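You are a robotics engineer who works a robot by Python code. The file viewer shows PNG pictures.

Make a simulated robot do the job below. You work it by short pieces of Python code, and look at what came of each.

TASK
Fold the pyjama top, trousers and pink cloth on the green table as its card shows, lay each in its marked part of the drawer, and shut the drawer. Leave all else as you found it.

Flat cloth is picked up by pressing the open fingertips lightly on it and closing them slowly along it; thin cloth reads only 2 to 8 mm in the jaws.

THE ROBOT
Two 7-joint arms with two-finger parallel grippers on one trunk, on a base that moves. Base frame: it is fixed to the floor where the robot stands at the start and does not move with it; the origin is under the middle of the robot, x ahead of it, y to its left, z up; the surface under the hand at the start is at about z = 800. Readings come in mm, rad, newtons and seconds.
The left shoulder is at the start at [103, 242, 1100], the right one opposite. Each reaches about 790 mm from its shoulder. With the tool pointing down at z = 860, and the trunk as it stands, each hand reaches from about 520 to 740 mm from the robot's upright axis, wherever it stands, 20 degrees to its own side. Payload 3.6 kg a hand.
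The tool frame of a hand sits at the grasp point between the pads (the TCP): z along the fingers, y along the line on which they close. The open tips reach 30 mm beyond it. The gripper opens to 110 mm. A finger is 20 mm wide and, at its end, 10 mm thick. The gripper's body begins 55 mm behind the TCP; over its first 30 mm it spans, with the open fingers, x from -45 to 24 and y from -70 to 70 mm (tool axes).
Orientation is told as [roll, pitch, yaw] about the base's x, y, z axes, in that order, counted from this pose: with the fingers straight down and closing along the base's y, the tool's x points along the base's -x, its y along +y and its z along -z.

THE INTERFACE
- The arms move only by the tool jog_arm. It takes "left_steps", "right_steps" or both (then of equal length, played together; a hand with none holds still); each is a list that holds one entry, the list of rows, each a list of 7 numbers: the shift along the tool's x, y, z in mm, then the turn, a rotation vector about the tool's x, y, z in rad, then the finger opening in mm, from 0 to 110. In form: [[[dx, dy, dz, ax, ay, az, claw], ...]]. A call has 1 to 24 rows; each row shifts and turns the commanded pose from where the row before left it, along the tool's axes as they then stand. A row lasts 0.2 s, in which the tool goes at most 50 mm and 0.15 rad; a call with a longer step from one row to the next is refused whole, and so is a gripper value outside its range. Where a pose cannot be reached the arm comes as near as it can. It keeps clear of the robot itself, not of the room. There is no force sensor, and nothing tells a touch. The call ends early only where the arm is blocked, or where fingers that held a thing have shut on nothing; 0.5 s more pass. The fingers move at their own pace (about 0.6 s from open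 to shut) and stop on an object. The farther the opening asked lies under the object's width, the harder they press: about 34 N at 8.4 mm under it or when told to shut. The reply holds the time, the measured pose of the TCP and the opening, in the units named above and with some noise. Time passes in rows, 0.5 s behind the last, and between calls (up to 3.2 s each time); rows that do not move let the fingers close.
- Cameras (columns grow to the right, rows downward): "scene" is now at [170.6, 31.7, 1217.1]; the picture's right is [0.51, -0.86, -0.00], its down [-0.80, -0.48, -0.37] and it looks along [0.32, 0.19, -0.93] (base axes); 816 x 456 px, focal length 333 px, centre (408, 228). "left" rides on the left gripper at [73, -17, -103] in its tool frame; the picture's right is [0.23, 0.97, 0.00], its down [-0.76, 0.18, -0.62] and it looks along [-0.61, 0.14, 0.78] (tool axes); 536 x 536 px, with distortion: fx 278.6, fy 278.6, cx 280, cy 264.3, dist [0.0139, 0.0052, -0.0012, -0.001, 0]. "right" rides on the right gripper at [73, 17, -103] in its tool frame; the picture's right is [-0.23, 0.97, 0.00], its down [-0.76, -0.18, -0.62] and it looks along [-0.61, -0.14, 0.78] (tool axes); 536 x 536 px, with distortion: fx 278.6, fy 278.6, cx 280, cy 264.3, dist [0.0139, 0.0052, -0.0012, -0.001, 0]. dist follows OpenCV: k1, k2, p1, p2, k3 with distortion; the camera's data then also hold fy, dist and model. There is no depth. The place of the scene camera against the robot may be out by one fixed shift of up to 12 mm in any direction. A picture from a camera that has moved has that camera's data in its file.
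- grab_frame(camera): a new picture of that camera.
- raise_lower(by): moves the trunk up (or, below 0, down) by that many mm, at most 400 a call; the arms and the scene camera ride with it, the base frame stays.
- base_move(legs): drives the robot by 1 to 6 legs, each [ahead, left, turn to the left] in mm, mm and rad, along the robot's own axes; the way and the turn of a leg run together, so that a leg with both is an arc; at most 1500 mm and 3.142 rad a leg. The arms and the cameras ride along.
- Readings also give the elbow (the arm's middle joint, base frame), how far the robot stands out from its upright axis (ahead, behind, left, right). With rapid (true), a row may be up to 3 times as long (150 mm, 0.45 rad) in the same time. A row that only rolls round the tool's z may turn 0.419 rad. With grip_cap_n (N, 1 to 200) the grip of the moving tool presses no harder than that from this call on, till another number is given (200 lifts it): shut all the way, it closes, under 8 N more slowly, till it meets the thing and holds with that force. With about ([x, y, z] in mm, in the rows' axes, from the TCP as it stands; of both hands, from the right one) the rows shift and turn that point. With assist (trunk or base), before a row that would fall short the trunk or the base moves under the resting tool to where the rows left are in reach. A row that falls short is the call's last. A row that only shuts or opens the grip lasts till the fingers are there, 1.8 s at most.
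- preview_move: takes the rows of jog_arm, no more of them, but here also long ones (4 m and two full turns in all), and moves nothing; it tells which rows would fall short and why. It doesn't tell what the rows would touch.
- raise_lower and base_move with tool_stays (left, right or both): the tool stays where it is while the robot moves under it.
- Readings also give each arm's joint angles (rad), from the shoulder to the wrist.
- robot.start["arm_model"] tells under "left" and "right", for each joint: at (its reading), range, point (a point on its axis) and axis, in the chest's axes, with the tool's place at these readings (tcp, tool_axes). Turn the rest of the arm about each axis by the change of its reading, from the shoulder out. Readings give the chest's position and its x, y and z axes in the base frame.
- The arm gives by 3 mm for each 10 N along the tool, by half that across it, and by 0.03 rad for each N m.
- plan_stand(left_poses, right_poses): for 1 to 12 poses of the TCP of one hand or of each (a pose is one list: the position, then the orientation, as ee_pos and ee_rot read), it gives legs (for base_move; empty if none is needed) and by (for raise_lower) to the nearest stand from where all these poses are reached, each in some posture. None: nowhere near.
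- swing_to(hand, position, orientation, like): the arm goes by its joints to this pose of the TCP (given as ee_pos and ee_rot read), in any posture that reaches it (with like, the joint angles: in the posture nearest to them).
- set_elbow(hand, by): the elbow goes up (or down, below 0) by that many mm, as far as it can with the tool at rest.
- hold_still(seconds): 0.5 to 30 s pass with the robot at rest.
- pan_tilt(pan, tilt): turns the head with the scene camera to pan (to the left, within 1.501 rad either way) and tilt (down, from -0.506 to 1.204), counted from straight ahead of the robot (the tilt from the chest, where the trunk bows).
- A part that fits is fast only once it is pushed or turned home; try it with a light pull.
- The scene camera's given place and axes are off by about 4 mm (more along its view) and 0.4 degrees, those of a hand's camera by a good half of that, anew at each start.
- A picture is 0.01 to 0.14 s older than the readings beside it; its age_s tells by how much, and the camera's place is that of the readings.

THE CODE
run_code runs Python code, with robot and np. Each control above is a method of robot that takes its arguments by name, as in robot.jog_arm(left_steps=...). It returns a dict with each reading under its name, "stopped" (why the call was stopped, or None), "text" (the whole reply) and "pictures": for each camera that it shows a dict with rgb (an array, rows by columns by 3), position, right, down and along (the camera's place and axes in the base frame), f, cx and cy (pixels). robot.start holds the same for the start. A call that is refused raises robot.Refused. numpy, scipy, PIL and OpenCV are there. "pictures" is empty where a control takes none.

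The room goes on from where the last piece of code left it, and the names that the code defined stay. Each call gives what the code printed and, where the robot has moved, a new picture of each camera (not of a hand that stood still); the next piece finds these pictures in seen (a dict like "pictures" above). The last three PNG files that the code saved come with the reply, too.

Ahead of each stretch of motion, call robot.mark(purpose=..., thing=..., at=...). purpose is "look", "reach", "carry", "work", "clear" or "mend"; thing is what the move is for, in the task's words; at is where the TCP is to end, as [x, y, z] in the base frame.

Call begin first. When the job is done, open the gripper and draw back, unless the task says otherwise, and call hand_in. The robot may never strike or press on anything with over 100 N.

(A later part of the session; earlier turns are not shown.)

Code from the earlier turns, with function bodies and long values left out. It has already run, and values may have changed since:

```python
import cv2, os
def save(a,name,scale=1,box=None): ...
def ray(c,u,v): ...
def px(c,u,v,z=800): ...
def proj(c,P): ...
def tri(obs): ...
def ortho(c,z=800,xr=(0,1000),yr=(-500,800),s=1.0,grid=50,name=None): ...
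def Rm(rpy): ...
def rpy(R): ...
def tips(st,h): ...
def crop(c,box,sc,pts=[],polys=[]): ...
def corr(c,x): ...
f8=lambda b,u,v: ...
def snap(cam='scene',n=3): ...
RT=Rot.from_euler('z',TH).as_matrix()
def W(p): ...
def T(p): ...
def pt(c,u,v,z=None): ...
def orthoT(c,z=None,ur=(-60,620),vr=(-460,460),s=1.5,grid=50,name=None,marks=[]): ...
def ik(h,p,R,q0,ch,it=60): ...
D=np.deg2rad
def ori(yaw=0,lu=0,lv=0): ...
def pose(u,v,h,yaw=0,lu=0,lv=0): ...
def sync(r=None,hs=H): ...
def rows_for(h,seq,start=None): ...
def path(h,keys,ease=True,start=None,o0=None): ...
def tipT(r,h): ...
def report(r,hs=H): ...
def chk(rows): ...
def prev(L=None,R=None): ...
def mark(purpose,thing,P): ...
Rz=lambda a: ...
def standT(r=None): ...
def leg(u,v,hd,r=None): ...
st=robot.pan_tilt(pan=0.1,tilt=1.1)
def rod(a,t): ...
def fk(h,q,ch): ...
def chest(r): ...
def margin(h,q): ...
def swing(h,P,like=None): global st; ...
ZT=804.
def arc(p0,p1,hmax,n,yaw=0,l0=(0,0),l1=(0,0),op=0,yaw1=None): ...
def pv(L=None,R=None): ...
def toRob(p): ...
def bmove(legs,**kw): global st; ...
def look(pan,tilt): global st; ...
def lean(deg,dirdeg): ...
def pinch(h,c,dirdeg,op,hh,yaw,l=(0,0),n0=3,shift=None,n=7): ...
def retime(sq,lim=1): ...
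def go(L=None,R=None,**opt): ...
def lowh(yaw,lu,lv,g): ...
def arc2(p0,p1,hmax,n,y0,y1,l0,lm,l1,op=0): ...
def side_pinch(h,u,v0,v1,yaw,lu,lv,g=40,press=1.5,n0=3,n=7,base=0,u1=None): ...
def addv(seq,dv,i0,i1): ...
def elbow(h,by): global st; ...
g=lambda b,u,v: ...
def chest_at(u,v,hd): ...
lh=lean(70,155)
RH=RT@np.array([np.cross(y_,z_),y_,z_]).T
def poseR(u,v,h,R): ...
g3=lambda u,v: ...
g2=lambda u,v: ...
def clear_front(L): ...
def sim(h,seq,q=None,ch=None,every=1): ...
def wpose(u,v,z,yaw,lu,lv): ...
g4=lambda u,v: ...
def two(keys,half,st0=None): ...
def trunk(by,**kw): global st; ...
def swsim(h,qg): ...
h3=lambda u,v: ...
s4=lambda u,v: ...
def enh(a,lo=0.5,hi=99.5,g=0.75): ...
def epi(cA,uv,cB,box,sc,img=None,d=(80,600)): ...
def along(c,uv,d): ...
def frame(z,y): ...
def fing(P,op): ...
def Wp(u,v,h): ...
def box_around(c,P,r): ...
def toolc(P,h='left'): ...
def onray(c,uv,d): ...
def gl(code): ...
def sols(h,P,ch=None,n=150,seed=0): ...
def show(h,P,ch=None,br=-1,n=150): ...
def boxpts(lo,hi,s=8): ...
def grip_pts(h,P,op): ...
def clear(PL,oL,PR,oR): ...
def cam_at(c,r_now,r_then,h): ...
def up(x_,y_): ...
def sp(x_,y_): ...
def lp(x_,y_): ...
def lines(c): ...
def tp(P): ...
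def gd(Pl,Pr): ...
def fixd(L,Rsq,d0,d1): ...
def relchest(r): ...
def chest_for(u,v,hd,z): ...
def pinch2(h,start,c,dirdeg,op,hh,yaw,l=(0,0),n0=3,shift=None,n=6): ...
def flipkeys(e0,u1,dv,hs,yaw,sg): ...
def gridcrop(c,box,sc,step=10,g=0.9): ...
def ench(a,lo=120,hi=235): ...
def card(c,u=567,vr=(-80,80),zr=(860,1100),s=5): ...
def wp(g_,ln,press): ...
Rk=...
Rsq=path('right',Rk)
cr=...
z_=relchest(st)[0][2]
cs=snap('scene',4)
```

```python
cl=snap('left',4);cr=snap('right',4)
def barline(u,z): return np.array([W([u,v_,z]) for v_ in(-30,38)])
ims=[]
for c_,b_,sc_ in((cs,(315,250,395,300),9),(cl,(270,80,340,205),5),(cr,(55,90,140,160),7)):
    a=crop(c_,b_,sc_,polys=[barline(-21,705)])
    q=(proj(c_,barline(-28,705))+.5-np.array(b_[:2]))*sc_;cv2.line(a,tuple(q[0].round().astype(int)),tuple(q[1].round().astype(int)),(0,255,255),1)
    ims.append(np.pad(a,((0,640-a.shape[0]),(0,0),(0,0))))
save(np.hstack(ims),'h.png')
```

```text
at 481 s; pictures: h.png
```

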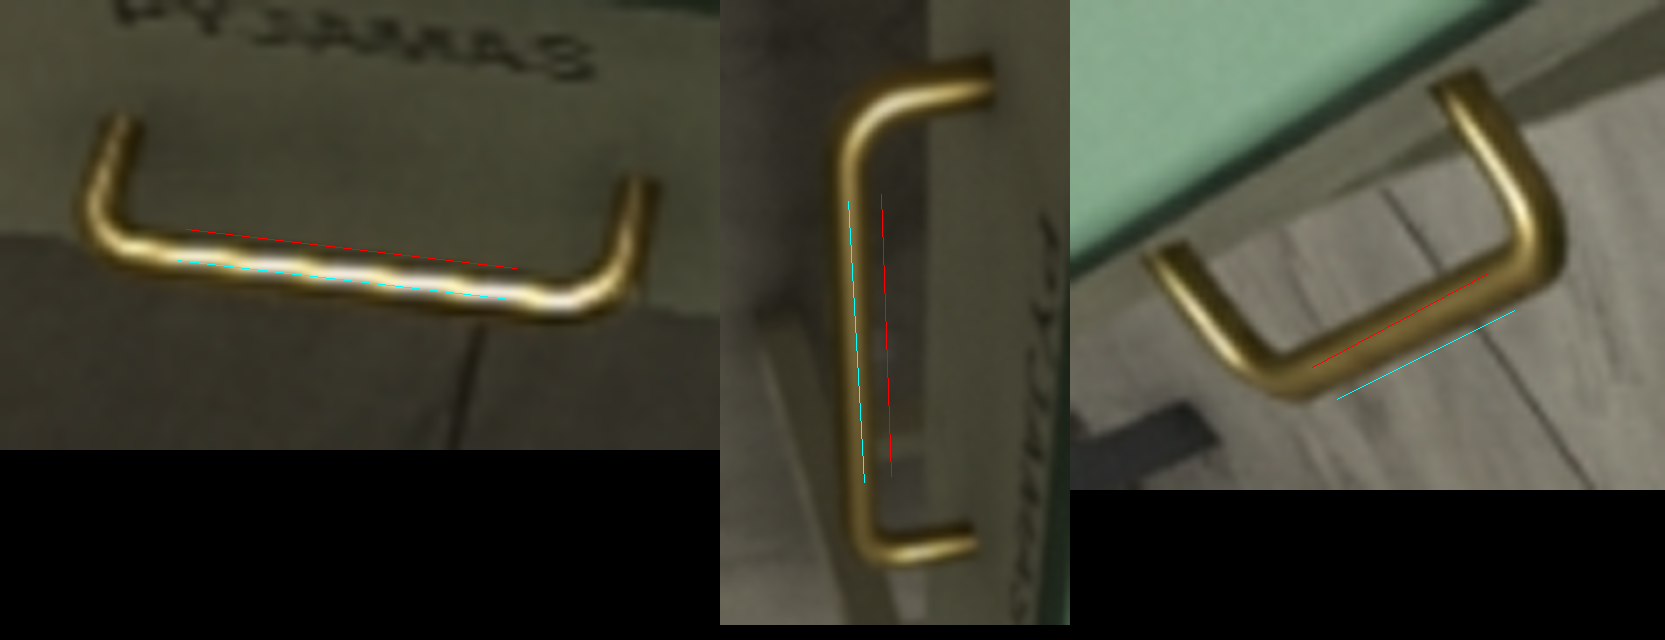

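```python
sync()
Lk=[(pose(-108,55,5,-125,*lean(22,135)),30,4),(pose(-92,40,-60,-120,*lean(44,150)),30,4),(pose(-64,21,-89,-115,*lh),30,4),(poseR(-14,0,-103.5,RH),30,4)]
L=path('left',Lk)
pull=path('left',[(poseR(-24,0,-103.5,RH),0,2),(poseR(-270,1,-103.5,RH),0,11),(poseR(-287,1,-103.5,RH),0,2)],start=L[-1][0],o0=0)
sim('left',L+pull,every=3)
if pv(L=L) and pv(L=L+pull):
    go(L=L)
    cl=snap('left',3);save(crop(cl,(140,100,420,320),3,polys=[barline(-28,705)]),'h.png')
```

```text
0 [ 1.38  1.12 -1.19  2.36  1.88 -1.68 -0.28] 0.0 [-256.  377. 1045.] [-123.  121. 1077.]
3 [ 1.15  1.15 -1.24  2.47  1.45 -1.5  -0.45] 0.1 [-278.  380. 1015.] [-166.  113. 1013.]
6 [ 0.8   1.16 -1.27  2.45  0.66 -1.16 -0.35] 0.3 [-317.  382.  979.] [-212.  117.  929.]
9 [ 0.49  1.07 -1.22  2.29 -0.16 -0.89 -0.06] 0.1 [-352.  368.  935.] [-244.  115.  845.]
12 [ 0.32  0.91 -1.1   2.08 -0.7  -0.75  0.25] 0.2 [-373.  339.  892.] [-242.  103.  785.]
15 [ 0.41  0.81 -1.09  1.96 -0.62 -0.68  0.27] 0.0 [-351.  315.  873.] [-201.   87.  776.]
18 [ 0.36  0.83 -1.08  2.   -0.66 -0.71  0.29] 0.2 [-364.  320.  874.] [-222.   87.  776.]
21 [ 0.18  0.88 -1.08  2.11 -0.82 -0.8   0.38] 0.0 [-404.  330.  881.] [-286.   88.  776.]
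24 [-0.04  0.92 -1.13  2.19 -1.06 -0.92  0.52] 0.0 [-450.  340.  895.] [-372.   88.  776.]
27 [-0.2   0.94 -1.2   2.19 -1.27 -1.05  0.65] 0.0 [-483.  342.  909.] [-443.   88.  776.]
30 [-0.26  0.94 -1.23  2.17 -1.35 -1.11  0.71] 0.1 [-496.  342.  914.] [-474.   88.  776.]
left tip [ -13.8    0.8 -103.6] open 29.6 err [0.2 0.7 0. ] [0.003 0.004 0.002] q [ 0.43  0.82 -1.1   1.96 -0.61 -0.7   0.28] elb [-349.  317.  875.]
["left joints allow a turn about the tool's z of: [4.363, -4.887]"]
at 485 s; pictures: scene, left, h.png
```

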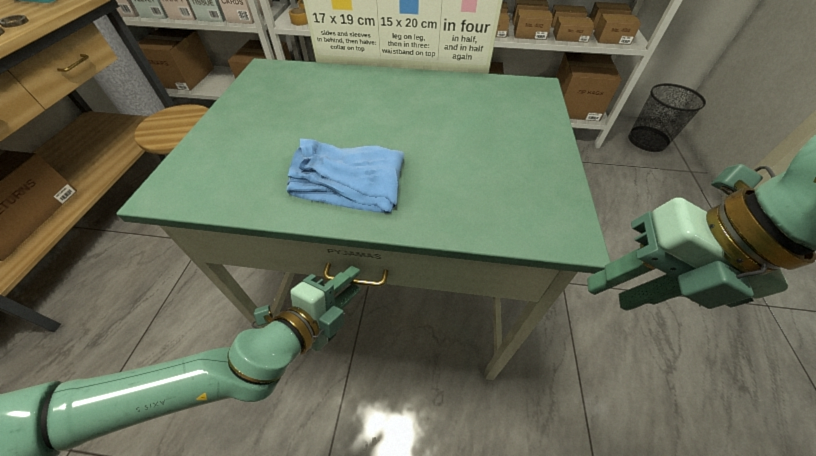

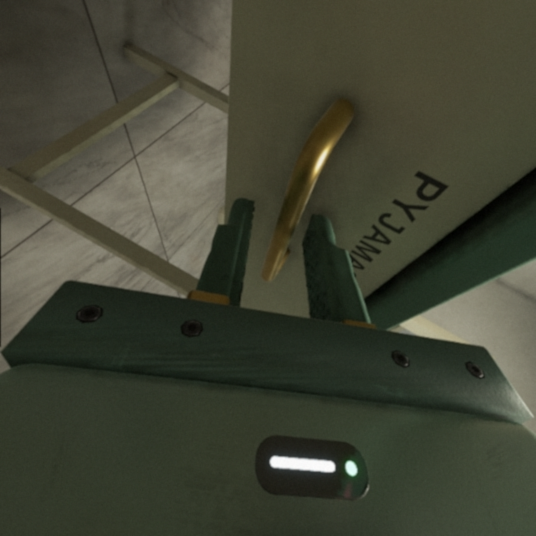

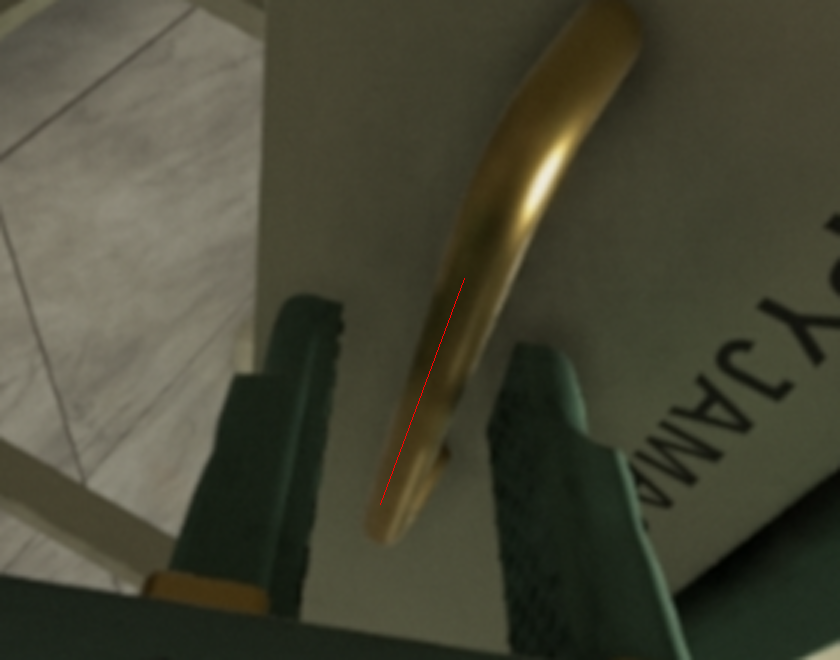

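```python
mark('work','drawer',poseR(-287,1,-103.5,RH))
go(L=path('left',[(poseR(-13,0,-103,RH),14,1),(None,0,1),(None,0,1)],ease=False))
if 7<st['left_opening']<12:
    pull=path('left',[(poseR(-24,0,-103,RH),0,2),(poseR(-270,1,-103,RH),0,11),(poseR(-287,1,-103,RH),0,2)])
    go(L=pull)
    cs=snap('scene',5)
```

```text
left tip [ -12.5    0.9 -102.2] open 9.6 err [0.5 0.8 0.7] [-0.01   0.001  0.006] q [ 0.42  0.82 -1.1   1.96 -0.61 -0.7   0.29] elb [-348.  317.  874.]
["left joints allow a turn about the tool's z of: [4.363, -4.887]"]
left tip [-280.8    4.3 -103.9] open 9.6 err [ 5.9  3.  -1.2] [-0.009 -0.006  0.016] q [-0.24  0.94 -1.25  2.17 -1.34 -1.14  0.73] elb [-491.  342.  911.]
["left joints allow a turn about the tool's z of: [3.84, -2.269]"]
at 489 s; pictures: scene, left
```

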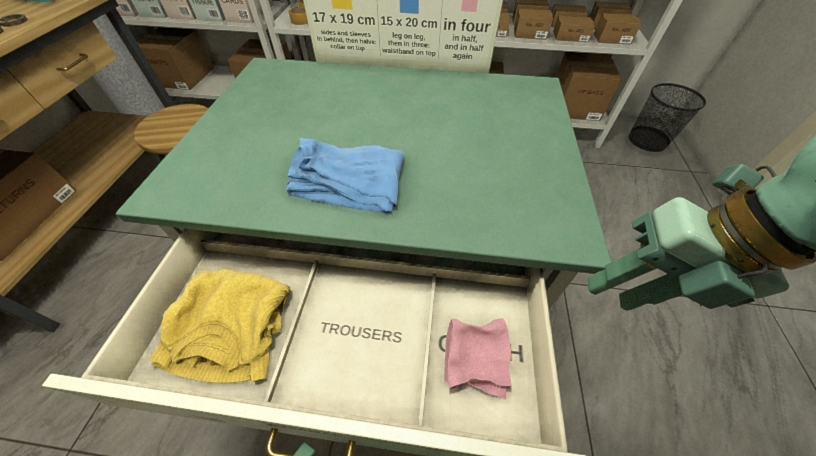

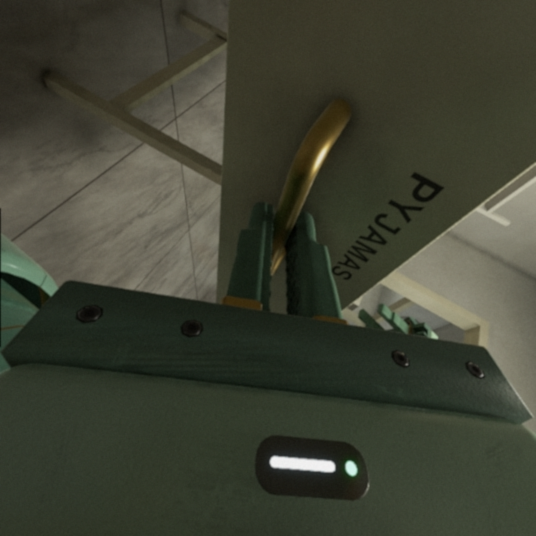

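```python
orthoT(cs,680+3,(-290,40),(-360,360),2,50,'a.png')
ex=path('left',[(poseR(-282,3,-104,RH),0,1),(None,30,2),(poseR(-322,20,-91,RH),30,3),(wpose(-522,135,838,-115,*lean(100,155)),30,5),(wpose(-400,165,842,-115,*lean(104,155)),34,4),(wpose(-280,180,872,-115,*lean(98,155)),38,4),(wpose(-190,195,930,-112,*lean(72,157)),44,4),(wpose(-100,215,1030,-118,*lean(42,150)),50,5),(pose(110,130,110,-165,-10,18),54,7)])
for i,(P_,o_) in enumerate(ex):
    G=T(grip_pts('left',P_,o_));m=(G[:,0]>-275)&(G[:,0]<0);m2=G[:,0]>=0
    if i%2==0: print(i,tp(P_).round(),'low over drawer',G[m,2].min().round() if m.any() else None,'over table',G[m2,2].min().round() if m2.any() else None)
sim('left',ex,every=3)
ok=pv(L=ex);print(ok)
```

```text
0 [-282.    3. -104.] low over drawer 711.0 over table None
2 [-282.    3. -104.] low over drawer 712.0 over table None
4 [-311.   13.  -98.] low over drawer None over table None
6 [-323.   25.  -69.] low over drawer None over table None
8 [-324.   33.   12.] low over drawer None over table None
10 [-326.   43.   72.] low over drawer None over table None
12 [-281.   60.   84.] low over drawer 859.0 over table None
14 [-207.   75.   91.] low over drawer 803.0 over table None
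16 [-142.   82.   97.] low over drawer 807.0 over table None
18 [-83.  88.  99.] low over drawer 816.0 over table None
20 [-32. 100.  78.] low over drawer 820.0 over table None
22 [  3. 113.  58.] low over drawer 821.0 over table 841.0
24 [ 15. 127.  56.] low over drawer 829.0 over table 829.0
26 [ 22. 139.  60.] low over drawer 836.0 over table 836.0
28 [ 35. 141.  67.] low over drawer 858.0 over table 846.0
30 [ 55. 139.  78.] low over drawer 912.0 over table 860.0
32 [ 80. 136.  93.] low over drawer 937.0 over table 878.0
34 [110. 130. 110.] low over drawer None over table 899.0
0 [-0.23  0.95 -1.25  2.18 -1.33 -1.12  0.71] 0.1 [-489.  345.  912.] [-469.   90.  775.]
3 [-0.26  0.96 -1.26  2.18 -1.35 -1.14  0.73] 0.3 [-492.  347.  917.] [-479.   94.  777.]
6 [-0.34  1.02 -1.3   2.18 -1.53 -1.3   0.88] 0.0 [-500.  360.  939.] [-517.  114.  788.]
9 [-0.41  1.16 -1.34  2.34 -1.79 -1.53  0.92] 0.0 [-489.  383.  975.] [-525.  129.  839.]
12 [-0.33  1.27 -1.25  2.41 -1.78 -1.56  1.  ] 0.0 [-461.  397.  993.] [-476.  151.  842.]
15 [-0.11  1.35 -1.05  2.45 -1.53 -1.35  1.04] 0.1 [-422.  407. 1007.] [-369.  169.  850.]
18 [ 0.11  1.35 -0.9   2.42 -1.28 -1.04  0.95] 0.1 [-398.  407. 1007.] [-280.  180.  872.]
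21 [ 0.37  1.36 -0.84  2.36 -0.58 -0.68  0.42] 0.2 [-373.  408. 1015.] [-209.  193.  913.]
24 [ 0.82  1.4  -1.03  2.31  0.44 -0.61 -0.35] 0.0 [-350.  412. 1044.] [-157.  209.  970.]
27 [ 1.16  1.33 -1.1   2.18  1.35 -0.97 -0.88] 0.1 [-317.  405. 1050.] [-100.  215. 1030.]
30 [ 1.33  1.18 -1.11  1.94  1.79 -1.26 -1.36] 0.0 [-271.  387. 1045.] [ -34.  221. 1066.]
33 [ 1.52  0.94 -1.14  1.6   2.05 -1.65 -1.66] 0.0 [-204.  345. 1053.] [  45.  207. 1106.]
True
at 489 s; pictures: scene, a.png
```

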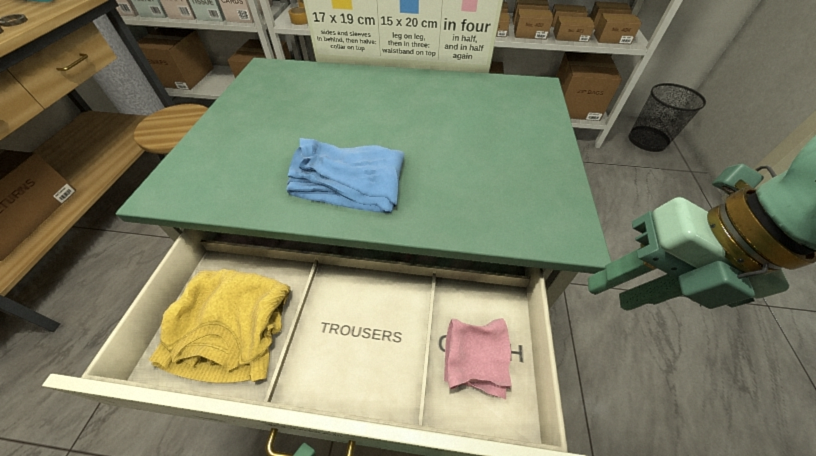

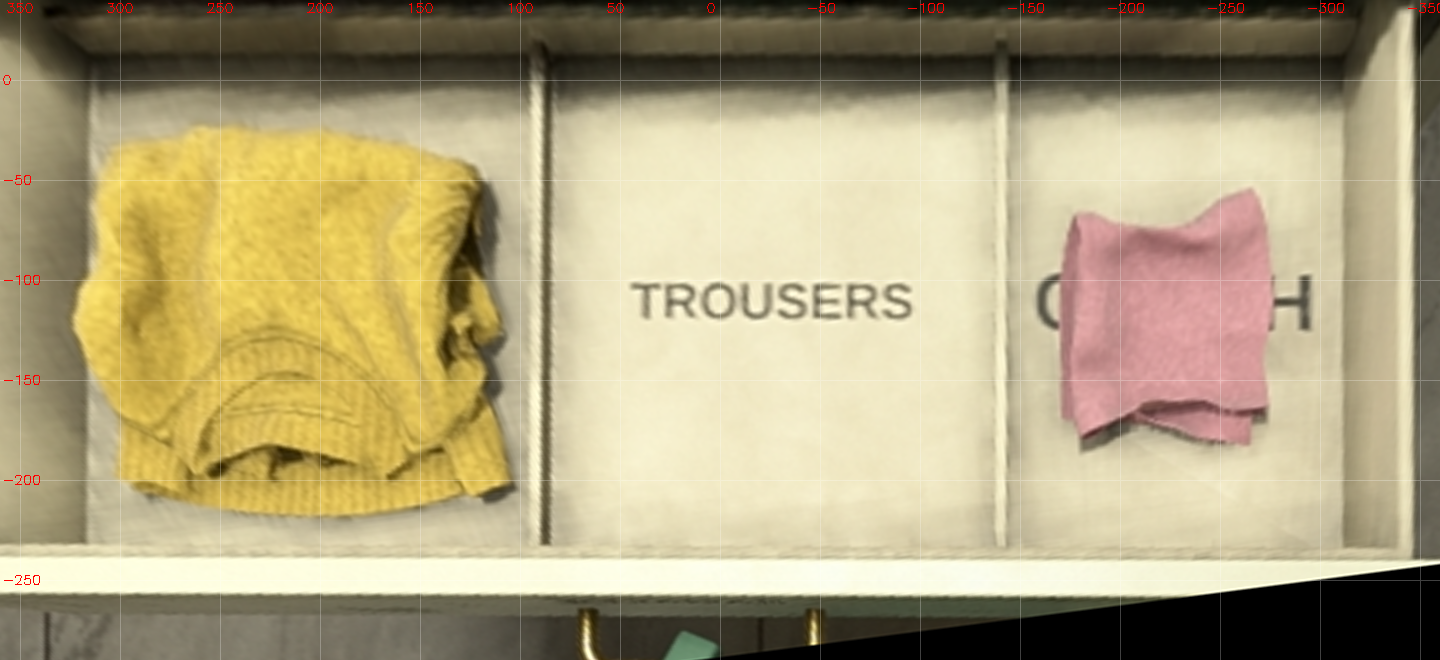

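```python
mark('reach','trousers',pose(143,108,8,-180,-4,20))
go(L=ex)
bmove([leg(-480,-120,0)])
cs=snap('scene',6);cl=snap('left',6)
save(np.hstack([enh(orthoT(cl,ZT+25,(30,230),(-70,180),3.6,25)),enh(orthoT(cs,ZT+25,(30,230),(-70,180),3.6,25))]),'o.png')
```

```text
left tip [109.6 130.8 110.1] open 52.5 err [-0.4  0.7  0.1] [0.002 0.001 0.002] q [ 1.58  0.85 -1.15  1.47  2.12 -1.79 -1.74] elb [-182.  324. 1061.]
["left joints allow a turn about the tool's z of: [1.396, -5.236]"]
t 499.0 stand [-4.799e+02 -1.203e+02 -2.000e-01] stopped None
['stands out: [690.0, 320.0, 530.0, 590.0]']
left [138.2 142.7 110.5]
right [ -71.7 -327.2   83. ]
at 499 s; pictures: scene, right, left, o.png
```

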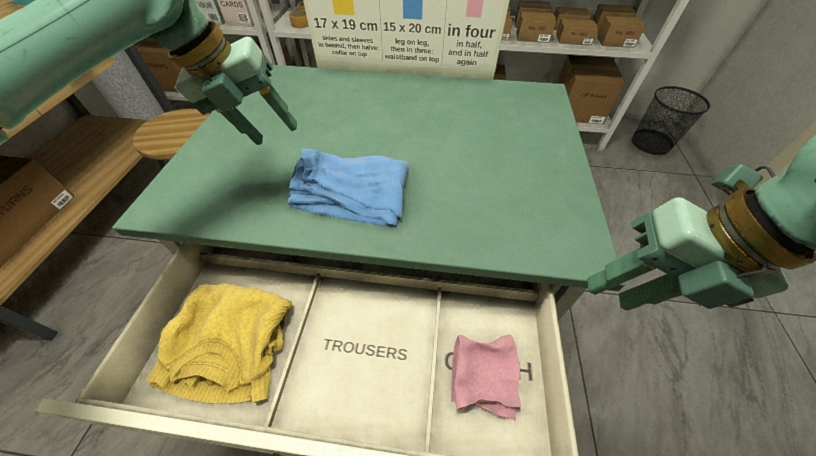

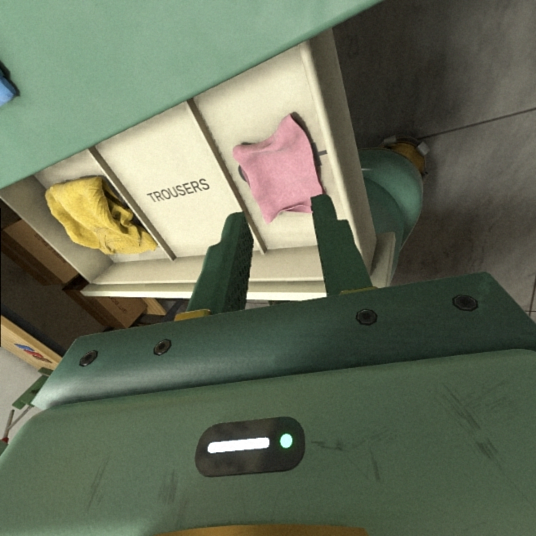

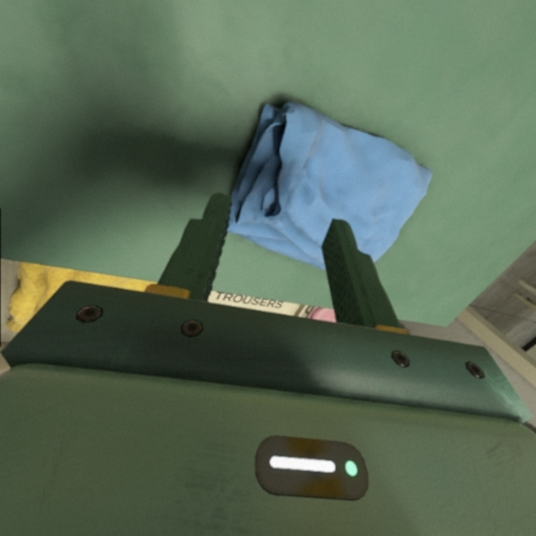

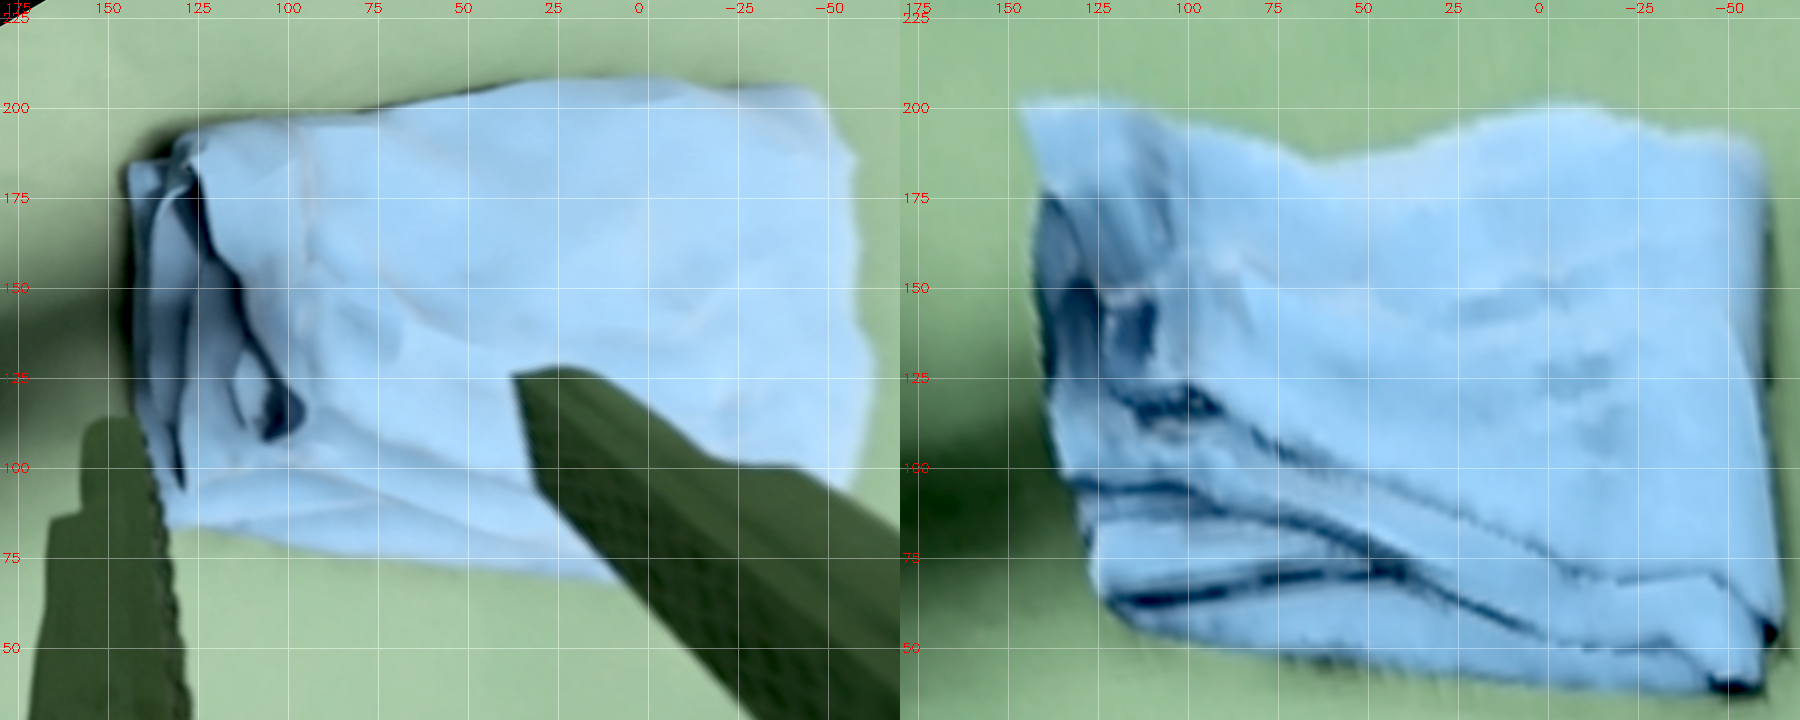

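```python
sync()
u0=146;vin=93
def wp(g_,hi=14.5):
    lam=min(np.arcsin((hi+1)/(g_+10)),D(32));hc=(g_/2+10)*np.sin(lam)-1
    return pose(u0,vin+g_/2*np.cos(lam),hc,-180,0,np.degrees(lam))
P0_=wp(60)
a1=path('left',[((P0_[0]+[0,0,48],P0_[1]),60,3),(P0_,60,4)])
gs=np.linspace(60,16,9)[1:]
b1=[(wp(g_),g_) for g_ in gs]+[(wp(16),8),(wp(16),0),(wp(16),0)]
print([(tp(x_[0]).round(1),round(x_[1])) for x_ in b1[::2]])
sim('left',a1+b1,every=5)
if pv(L=a1+b1):
    go(L=a1+b1)
    cs=snap('scene',5);cl=snap('left',4)
    save(np.hstack([enh(crop(cl,(170,60,470,310),3)),enh(crop(cs,(260,120,410,245),6))]),'h.png')
```

```text
[(array([146. , 119.5,   8. ]), 54), (array([146. , 113.8,   8.2]), 44), (array([146. , 108.1,   8.6]), 32), (array([146. , 102.4,   9.2]), 22), (array([146. ,  99.8,   8.5]), 8), (array([146. ,  99.8,   8.5]), 0)]
0 [ 1.57  0.77 -1.17  1.38  2.12 -1.83 -1.83] 0.0 [-139.  319. 1055.] [ 117.  195. 1104.]
5 [ 1.49  0.64 -1.21  1.19  2.05 -1.85 -2.06] 0.1 [-120.  284. 1027.] [ 146.  171. 1036.]
10 [ 1.44  0.64 -1.16  1.17  2.08 -1.78 -2.13] 0.2 [-124.  285. 1015.] [ 146.  182. 1021.]
15 [ 1.35  0.66 -1.05  1.11  2.2  -1.71 -2.3 ] 0.3 [-134.  290.  999.] [146. 216. 999.]
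left tip [146.5 101.6  11.4] open 11.8 err [0.4 1.9 2.8] [-0.005 -0.005 -0.   ] q [ 1.35  0.65 -1.02  1.11  2.2  -1.73 -2.29] elb [-135.  292.  997.]
["left joints allow a turn about the tool's z of: [0.698, -5.76]"]
at 505 s; pictures: scene, left, h.png
```

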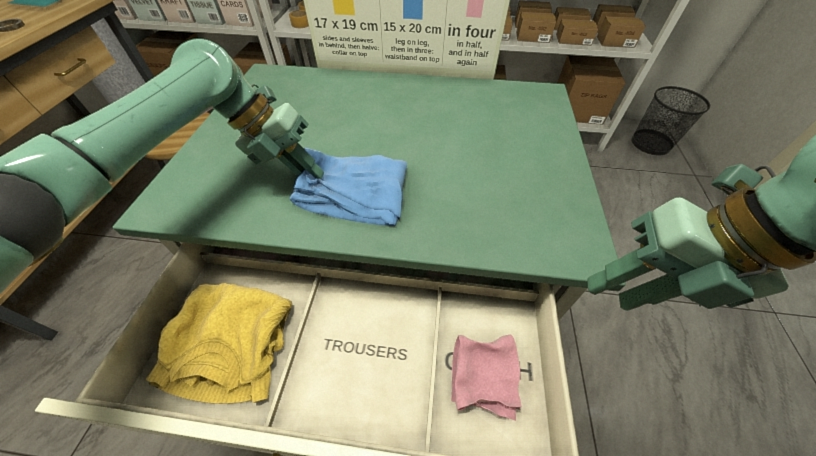

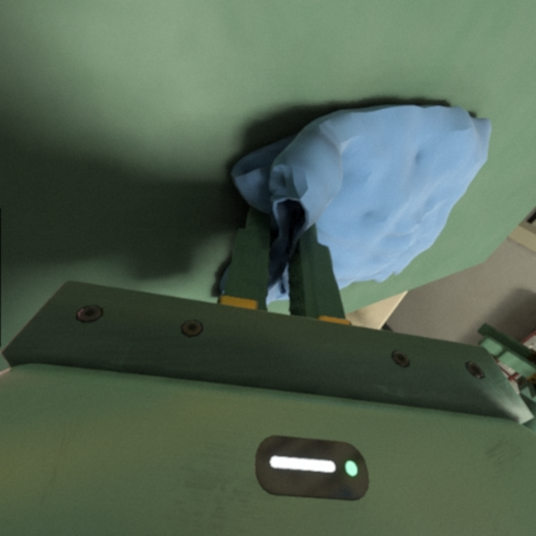

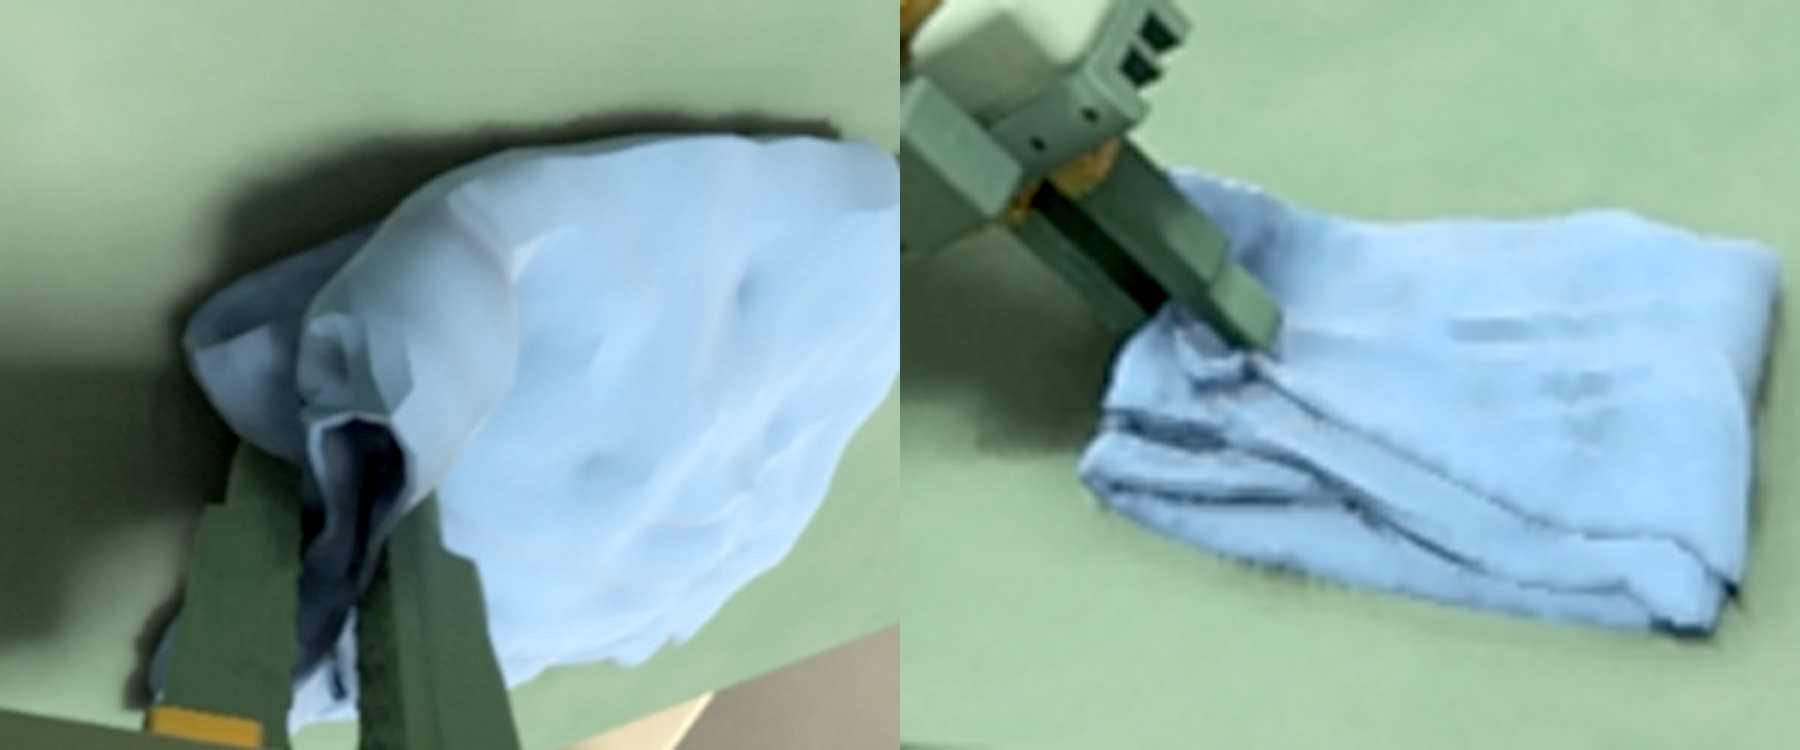

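```python
mark('carry','trousers',pose(-170,-9,-104,-90,2,0))
go(L=path('left',[(pose(146,96,26,-180,0,31),0,2),(pose(143,72,80,-178,-2,24),0,3)]))
cs=snap('scene',5);cl=snap('left',4)
save(np.hstack([enh(crop(cl,(170,40,470,290),3)),enh(crop(cs,(270,90,420,215),6))]),'h.png')
```

```text
left tip [143.7  72.4  79.4] open 11.5 err [ 0.8  0.6 -0.7] [-0.004  0.004 -0.004] q [ 1.53  0.65 -1.14  1.29  2.19 -1.81 -1.97] elb [-120.  290. 1041.]
["left joints allow a turn about the tool's z of: [1.222, -5.411]"]
at 507 s; pictures: scene, left, h.png
```

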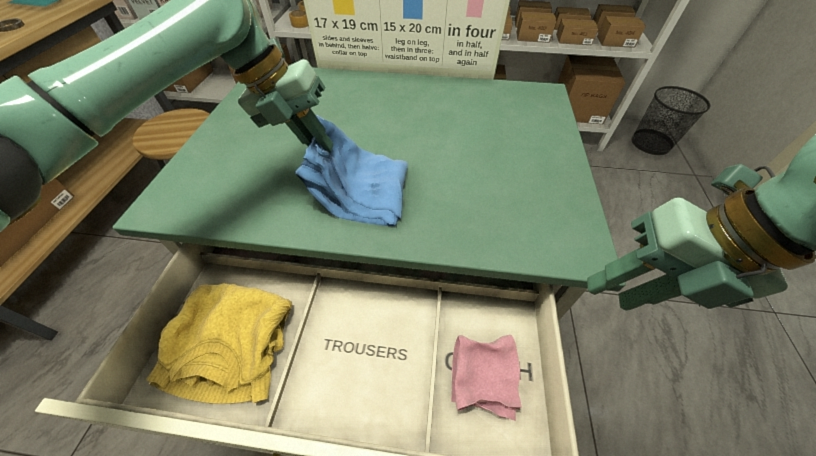

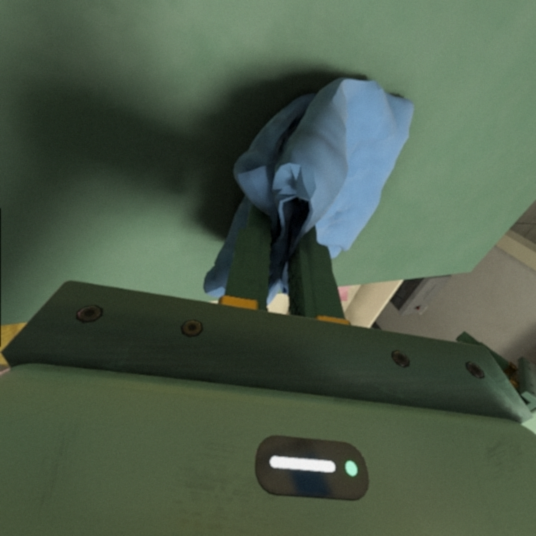

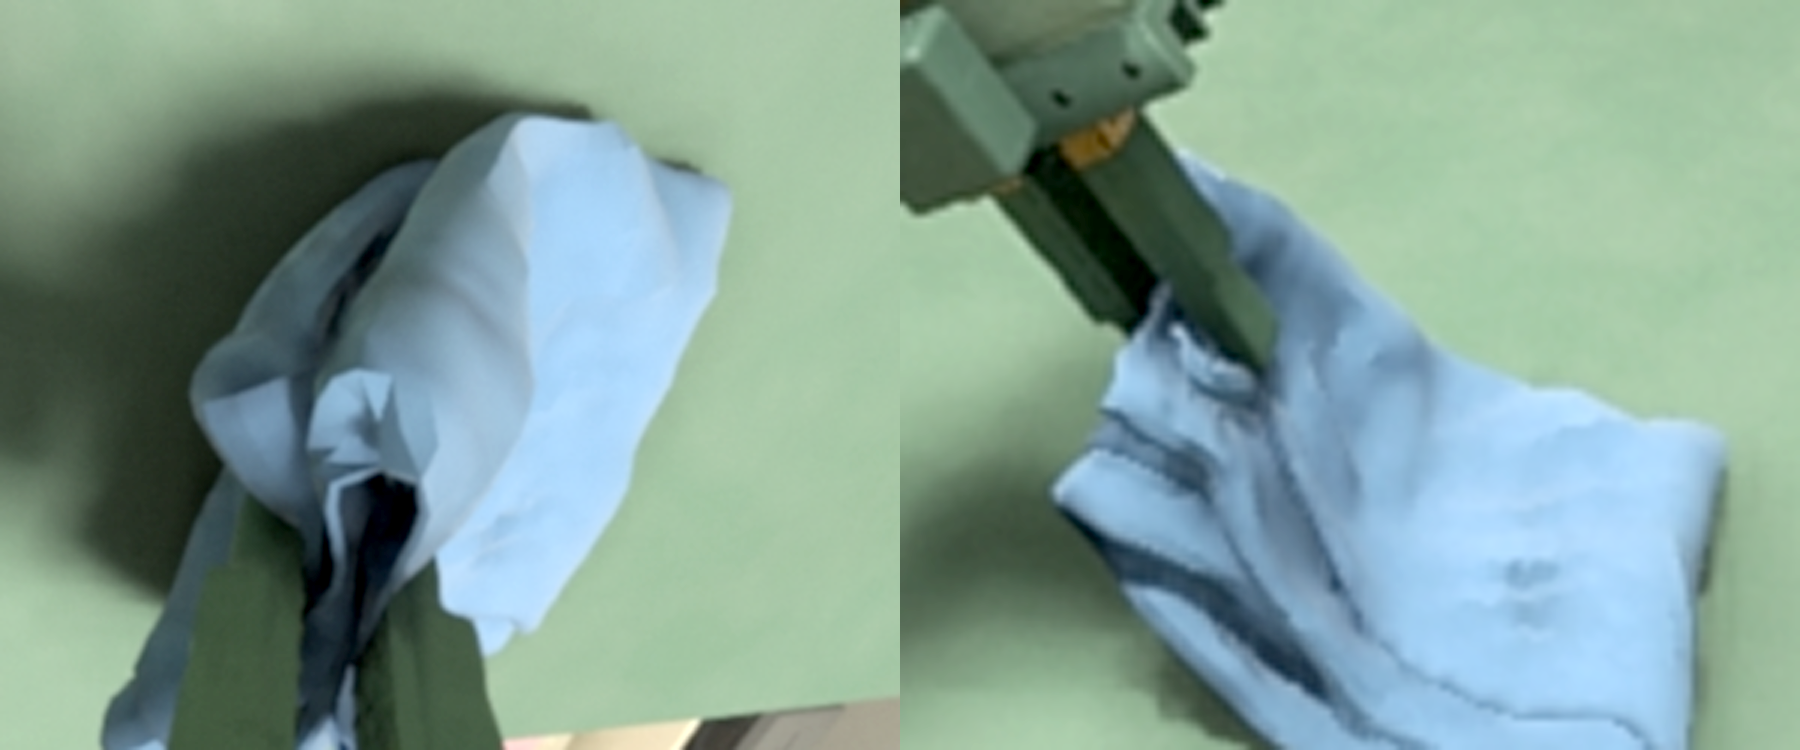

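```python
Lk=[(pose(132,25,150,-170,-4,16),0,4),(pose(95,0,192,-145,-7,10),0,4),(pose(10,-8,190,-108,-9,5),0,5),(pose(-42,-10,150,-92,-9,2),0,4),(pose(-46,-10,72,-90,-9,2),0,5)]
L=path('left',Lk);sim('left',L,every=3)
if pv(L=L):
    go(L=L)
    cs=snap('scene',5);cl=snap('left',4);cr=snap('right',4)
    save(np.hstack([enh(crop(cl,(130,40,430,290),3)),enh(crop(cs,(260,200,485,388),4))[:750]]),'h.png');save(enh(crop(cr,(0,0,300,300),3)),'r.png')
```

```text
0 [ 1.59  0.63 -1.17  1.32  2.19 -1.83 -1.84] 0.0 [-113.  284. 1054.] [ 132.  140. 1108.]
3 [ 1.75  0.57 -1.27  1.39  2.24 -1.92 -1.53] 0.0 [ -99.  266. 1094.] [ 117.   86. 1165.]
6 [ 1.91  0.56 -1.39  1.52  2.29 -1.93 -1.04] 0.0 [ -99.  262. 1135.] [  82.   48. 1206.]
9 [ 2.02  0.6  -1.51  1.73  2.3  -1.86 -0.54] 0.0 [-110.  274. 1161.] [  32.   27. 1211.]
12 [ 2.15  0.63 -1.62  1.95  2.32 -1.79 -0.01] 0.0 [-124.  282. 1191.] [ -24.   11. 1210.]
15 [ 2.19  0.64 -1.71  2.14  2.26 -1.71  0.33] 0.0 [-127.  284. 1199.] [ -70.    0. 1184.]
18 [ 2.13  0.63 -1.76  2.2   2.12 -1.65  0.46] 0.4 [-120.  282. 1181.] [ -79.   -2. 1144.]
21 [ 2.01  0.62 -1.82  2.22  1.94 -1.6   0.5 ] 0.0 [-111.  280. 1149.] [ -80.   -2. 1093.]
left tip [-46.   -9.8  71.4] open 10.7 err [ 0.1  0.2 -0.6] [ 0.002  0.002 -0.004] q [ 2.    0.63 -1.8   2.22  1.95 -1.61  0.51] elb [-111.  281. 1145.]
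["left joints allow a turn about the tool's z of: [4.014, -2.618]"]
at 513 s; pictures: scene, left, h.png, r.png
```

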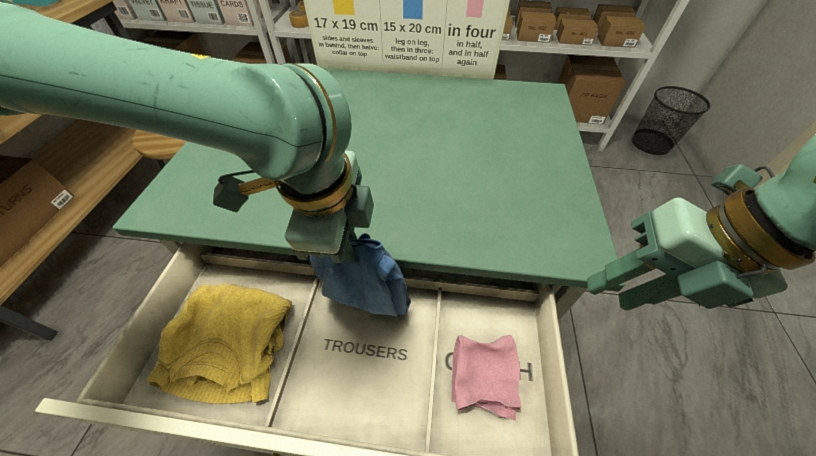

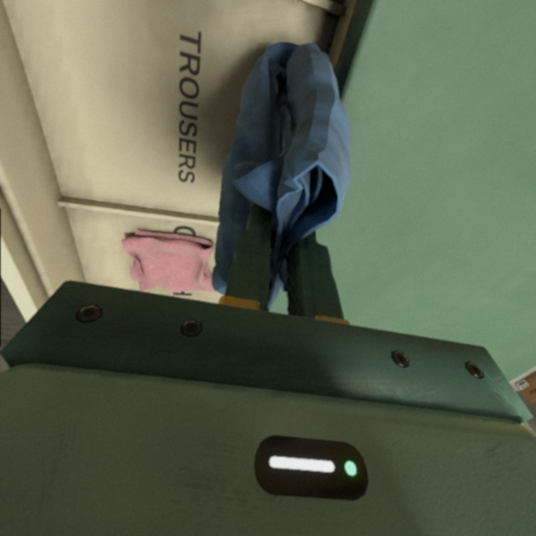

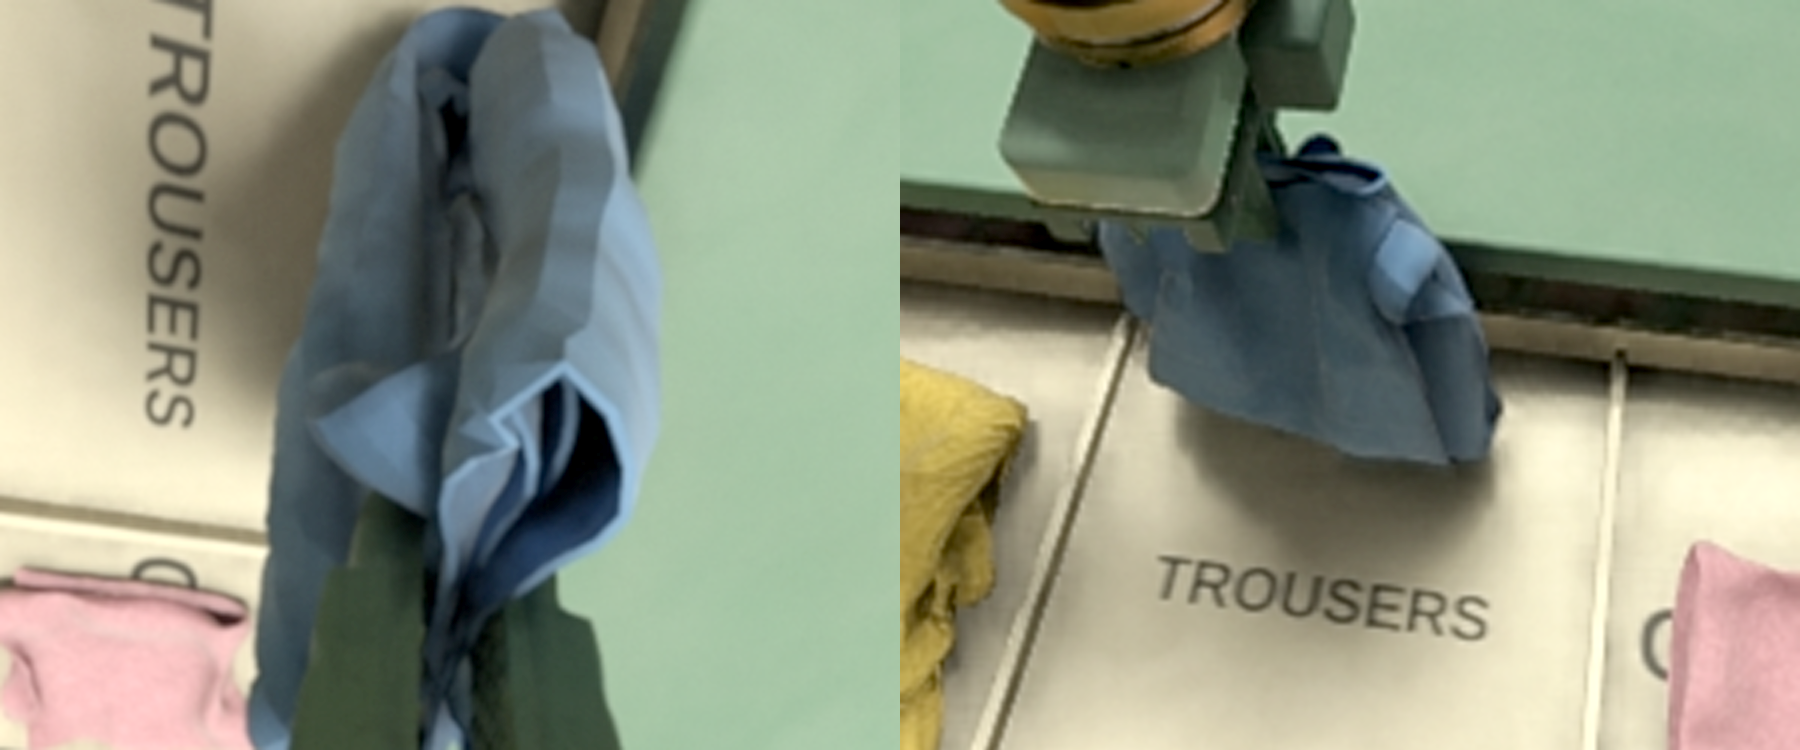

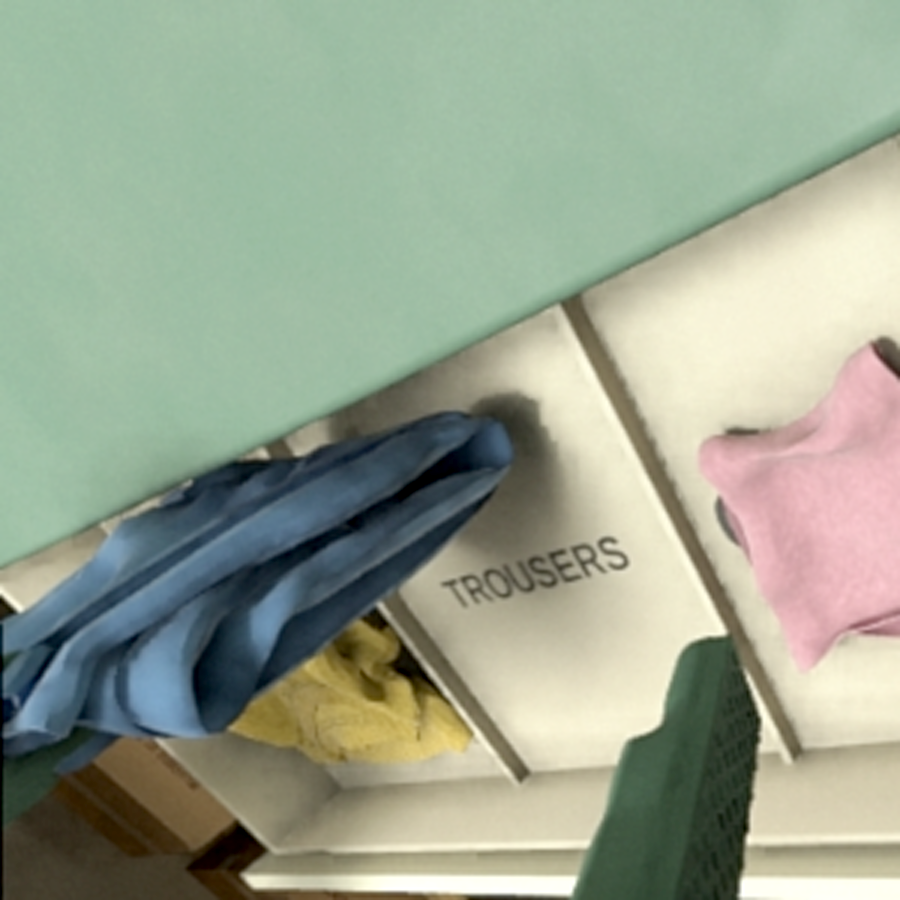

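```python
for nm,o_ in(('right',[(cs,408,308),(cr,169,147)]),('left',[(cs,323,293),(cl,280,44)])):
    P_,res=tri(o_);print(nm,(T(P_)-[0,0,680]).round(),res)
for uv in((323,293),(397,315),(408,308)):
    r_=ray(cs,*uv);o_=np.array(cs['position']);To=T(o_);Td=r_@RT
    for u_ in(-35,-55): print(uv,u_,(To+Td*(u_-To[0])/Td[0]-[0,0,680]).round())
```

```text
right [-38. -89.  23.] [array([-0., -0.]), array([0., 0.])]
left [-40.  56.  46.] [array([ 0.1, -0.1]), array([-0.2, -0.3])]
(323, 293) -35 [-35.  60.  35.]
(323, 293) -55 [-55.  45.  78.]
(397, 315) -35 [-35. -68. -20.]
(397, 315) -55 [-55. -72.  27.]
(408, 308) -35 [-35. -88.  16.]
(408, 308) -55 [-55. -91.  60.]
at 513 s; pictures: none, as the robot has not moved
```

```python
Lk=[(pose(-39,-14,60,-90,-22,4),0,3),(pose(-43,-15,36,-90,-24,5),0,2),(pose(-80,-14,-4,-90,-23,4),0,3),(pose(-120,-12,-50,-90,-16,2),0,3),(pose(-146,-11,-86,-90,-8,0),0,3),(pose(-153,-11,-103,-90,-4,0),0,2)]
L=path('left',Lk);sim('left',L,every=3)
for P_,o_ in L[-7:]:
    G=T(grip_pts('left',P_,12));m=(G[:,0]<-232);m2=G[:,0]>-5
    print(tp(P_).round(),G[:,0].min().round(),G[m,2].min().round() if m.any() else None,G[m2,2].min().round() if m2.any() else None)
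if pv(L=L):
    go(L=L)
    cs=snap('scene',5);cl=snap('left',4);cr=snap('right',4)
    save(np.hstack([enh(orthoT(c_,680+22,(-260,40),(-170,120),2,50)) for c_ in(cl,cs,cr)]),'o.png')
```

```text
0 [ 1.99  0.63 -1.81  2.27  1.84 -1.61  0.57] 0.0 [-111.  282. 1143.] [ -94.   -2. 1088.]
3 [ 1.92  0.64 -1.86  2.37  1.53 -1.62  0.74] 0.5 [-110.  283. 1122.] [-126.    2. 1056.]
6 [ 1.81  0.61 -1.94  2.42  1.37 -1.66  0.86] 0.0 [-105.  277. 1093.] [-153.    2. 1015.]
9 [ 1.71  0.56 -2.02  2.43  1.32 -1.68  0.95] 0.0 [-100.  264. 1062.] [-177.   -2.  977.]
12 [ 1.62  0.52 -2.06  2.37  1.34 -1.63  0.92] 0.4 [-100.  254. 1036.] [-180.   -9.  945.]
15 [ 1.56  0.52 -2.06  2.28  1.38 -1.54  0.8 ] 0.3 [-104.  253. 1020.] [-169.  -11.  921.]
[-108.  -13.  -35.] -233.0 999.0 None
[-120.  -12.  -50.] -235.0 990.0 None
[-130.  -12.  -63.] -234.0 901.0 None
[-139.  -11.  -75.] -234.0 887.0 None
[-146.  -11.  -86.] -232.0 888.0 None
[-150.  -11.  -95.] -232.0 None None
[-153.  -11. -103.] -231.0 None None
left tip [-152.9  -10.8 -102.9] open 10.7 err [0.1 0.4 0.1] [-0.007 -0.002 -0.002] q [ 1.57  0.52 -2.07  2.28  1.37 -1.53  0.8 ] elb [-105.  254. 1022.]
["left joints allow a turn about the tool's z of: [4.014, -2.269]"]
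at 516 s; pictures: scene, left, o.png
```

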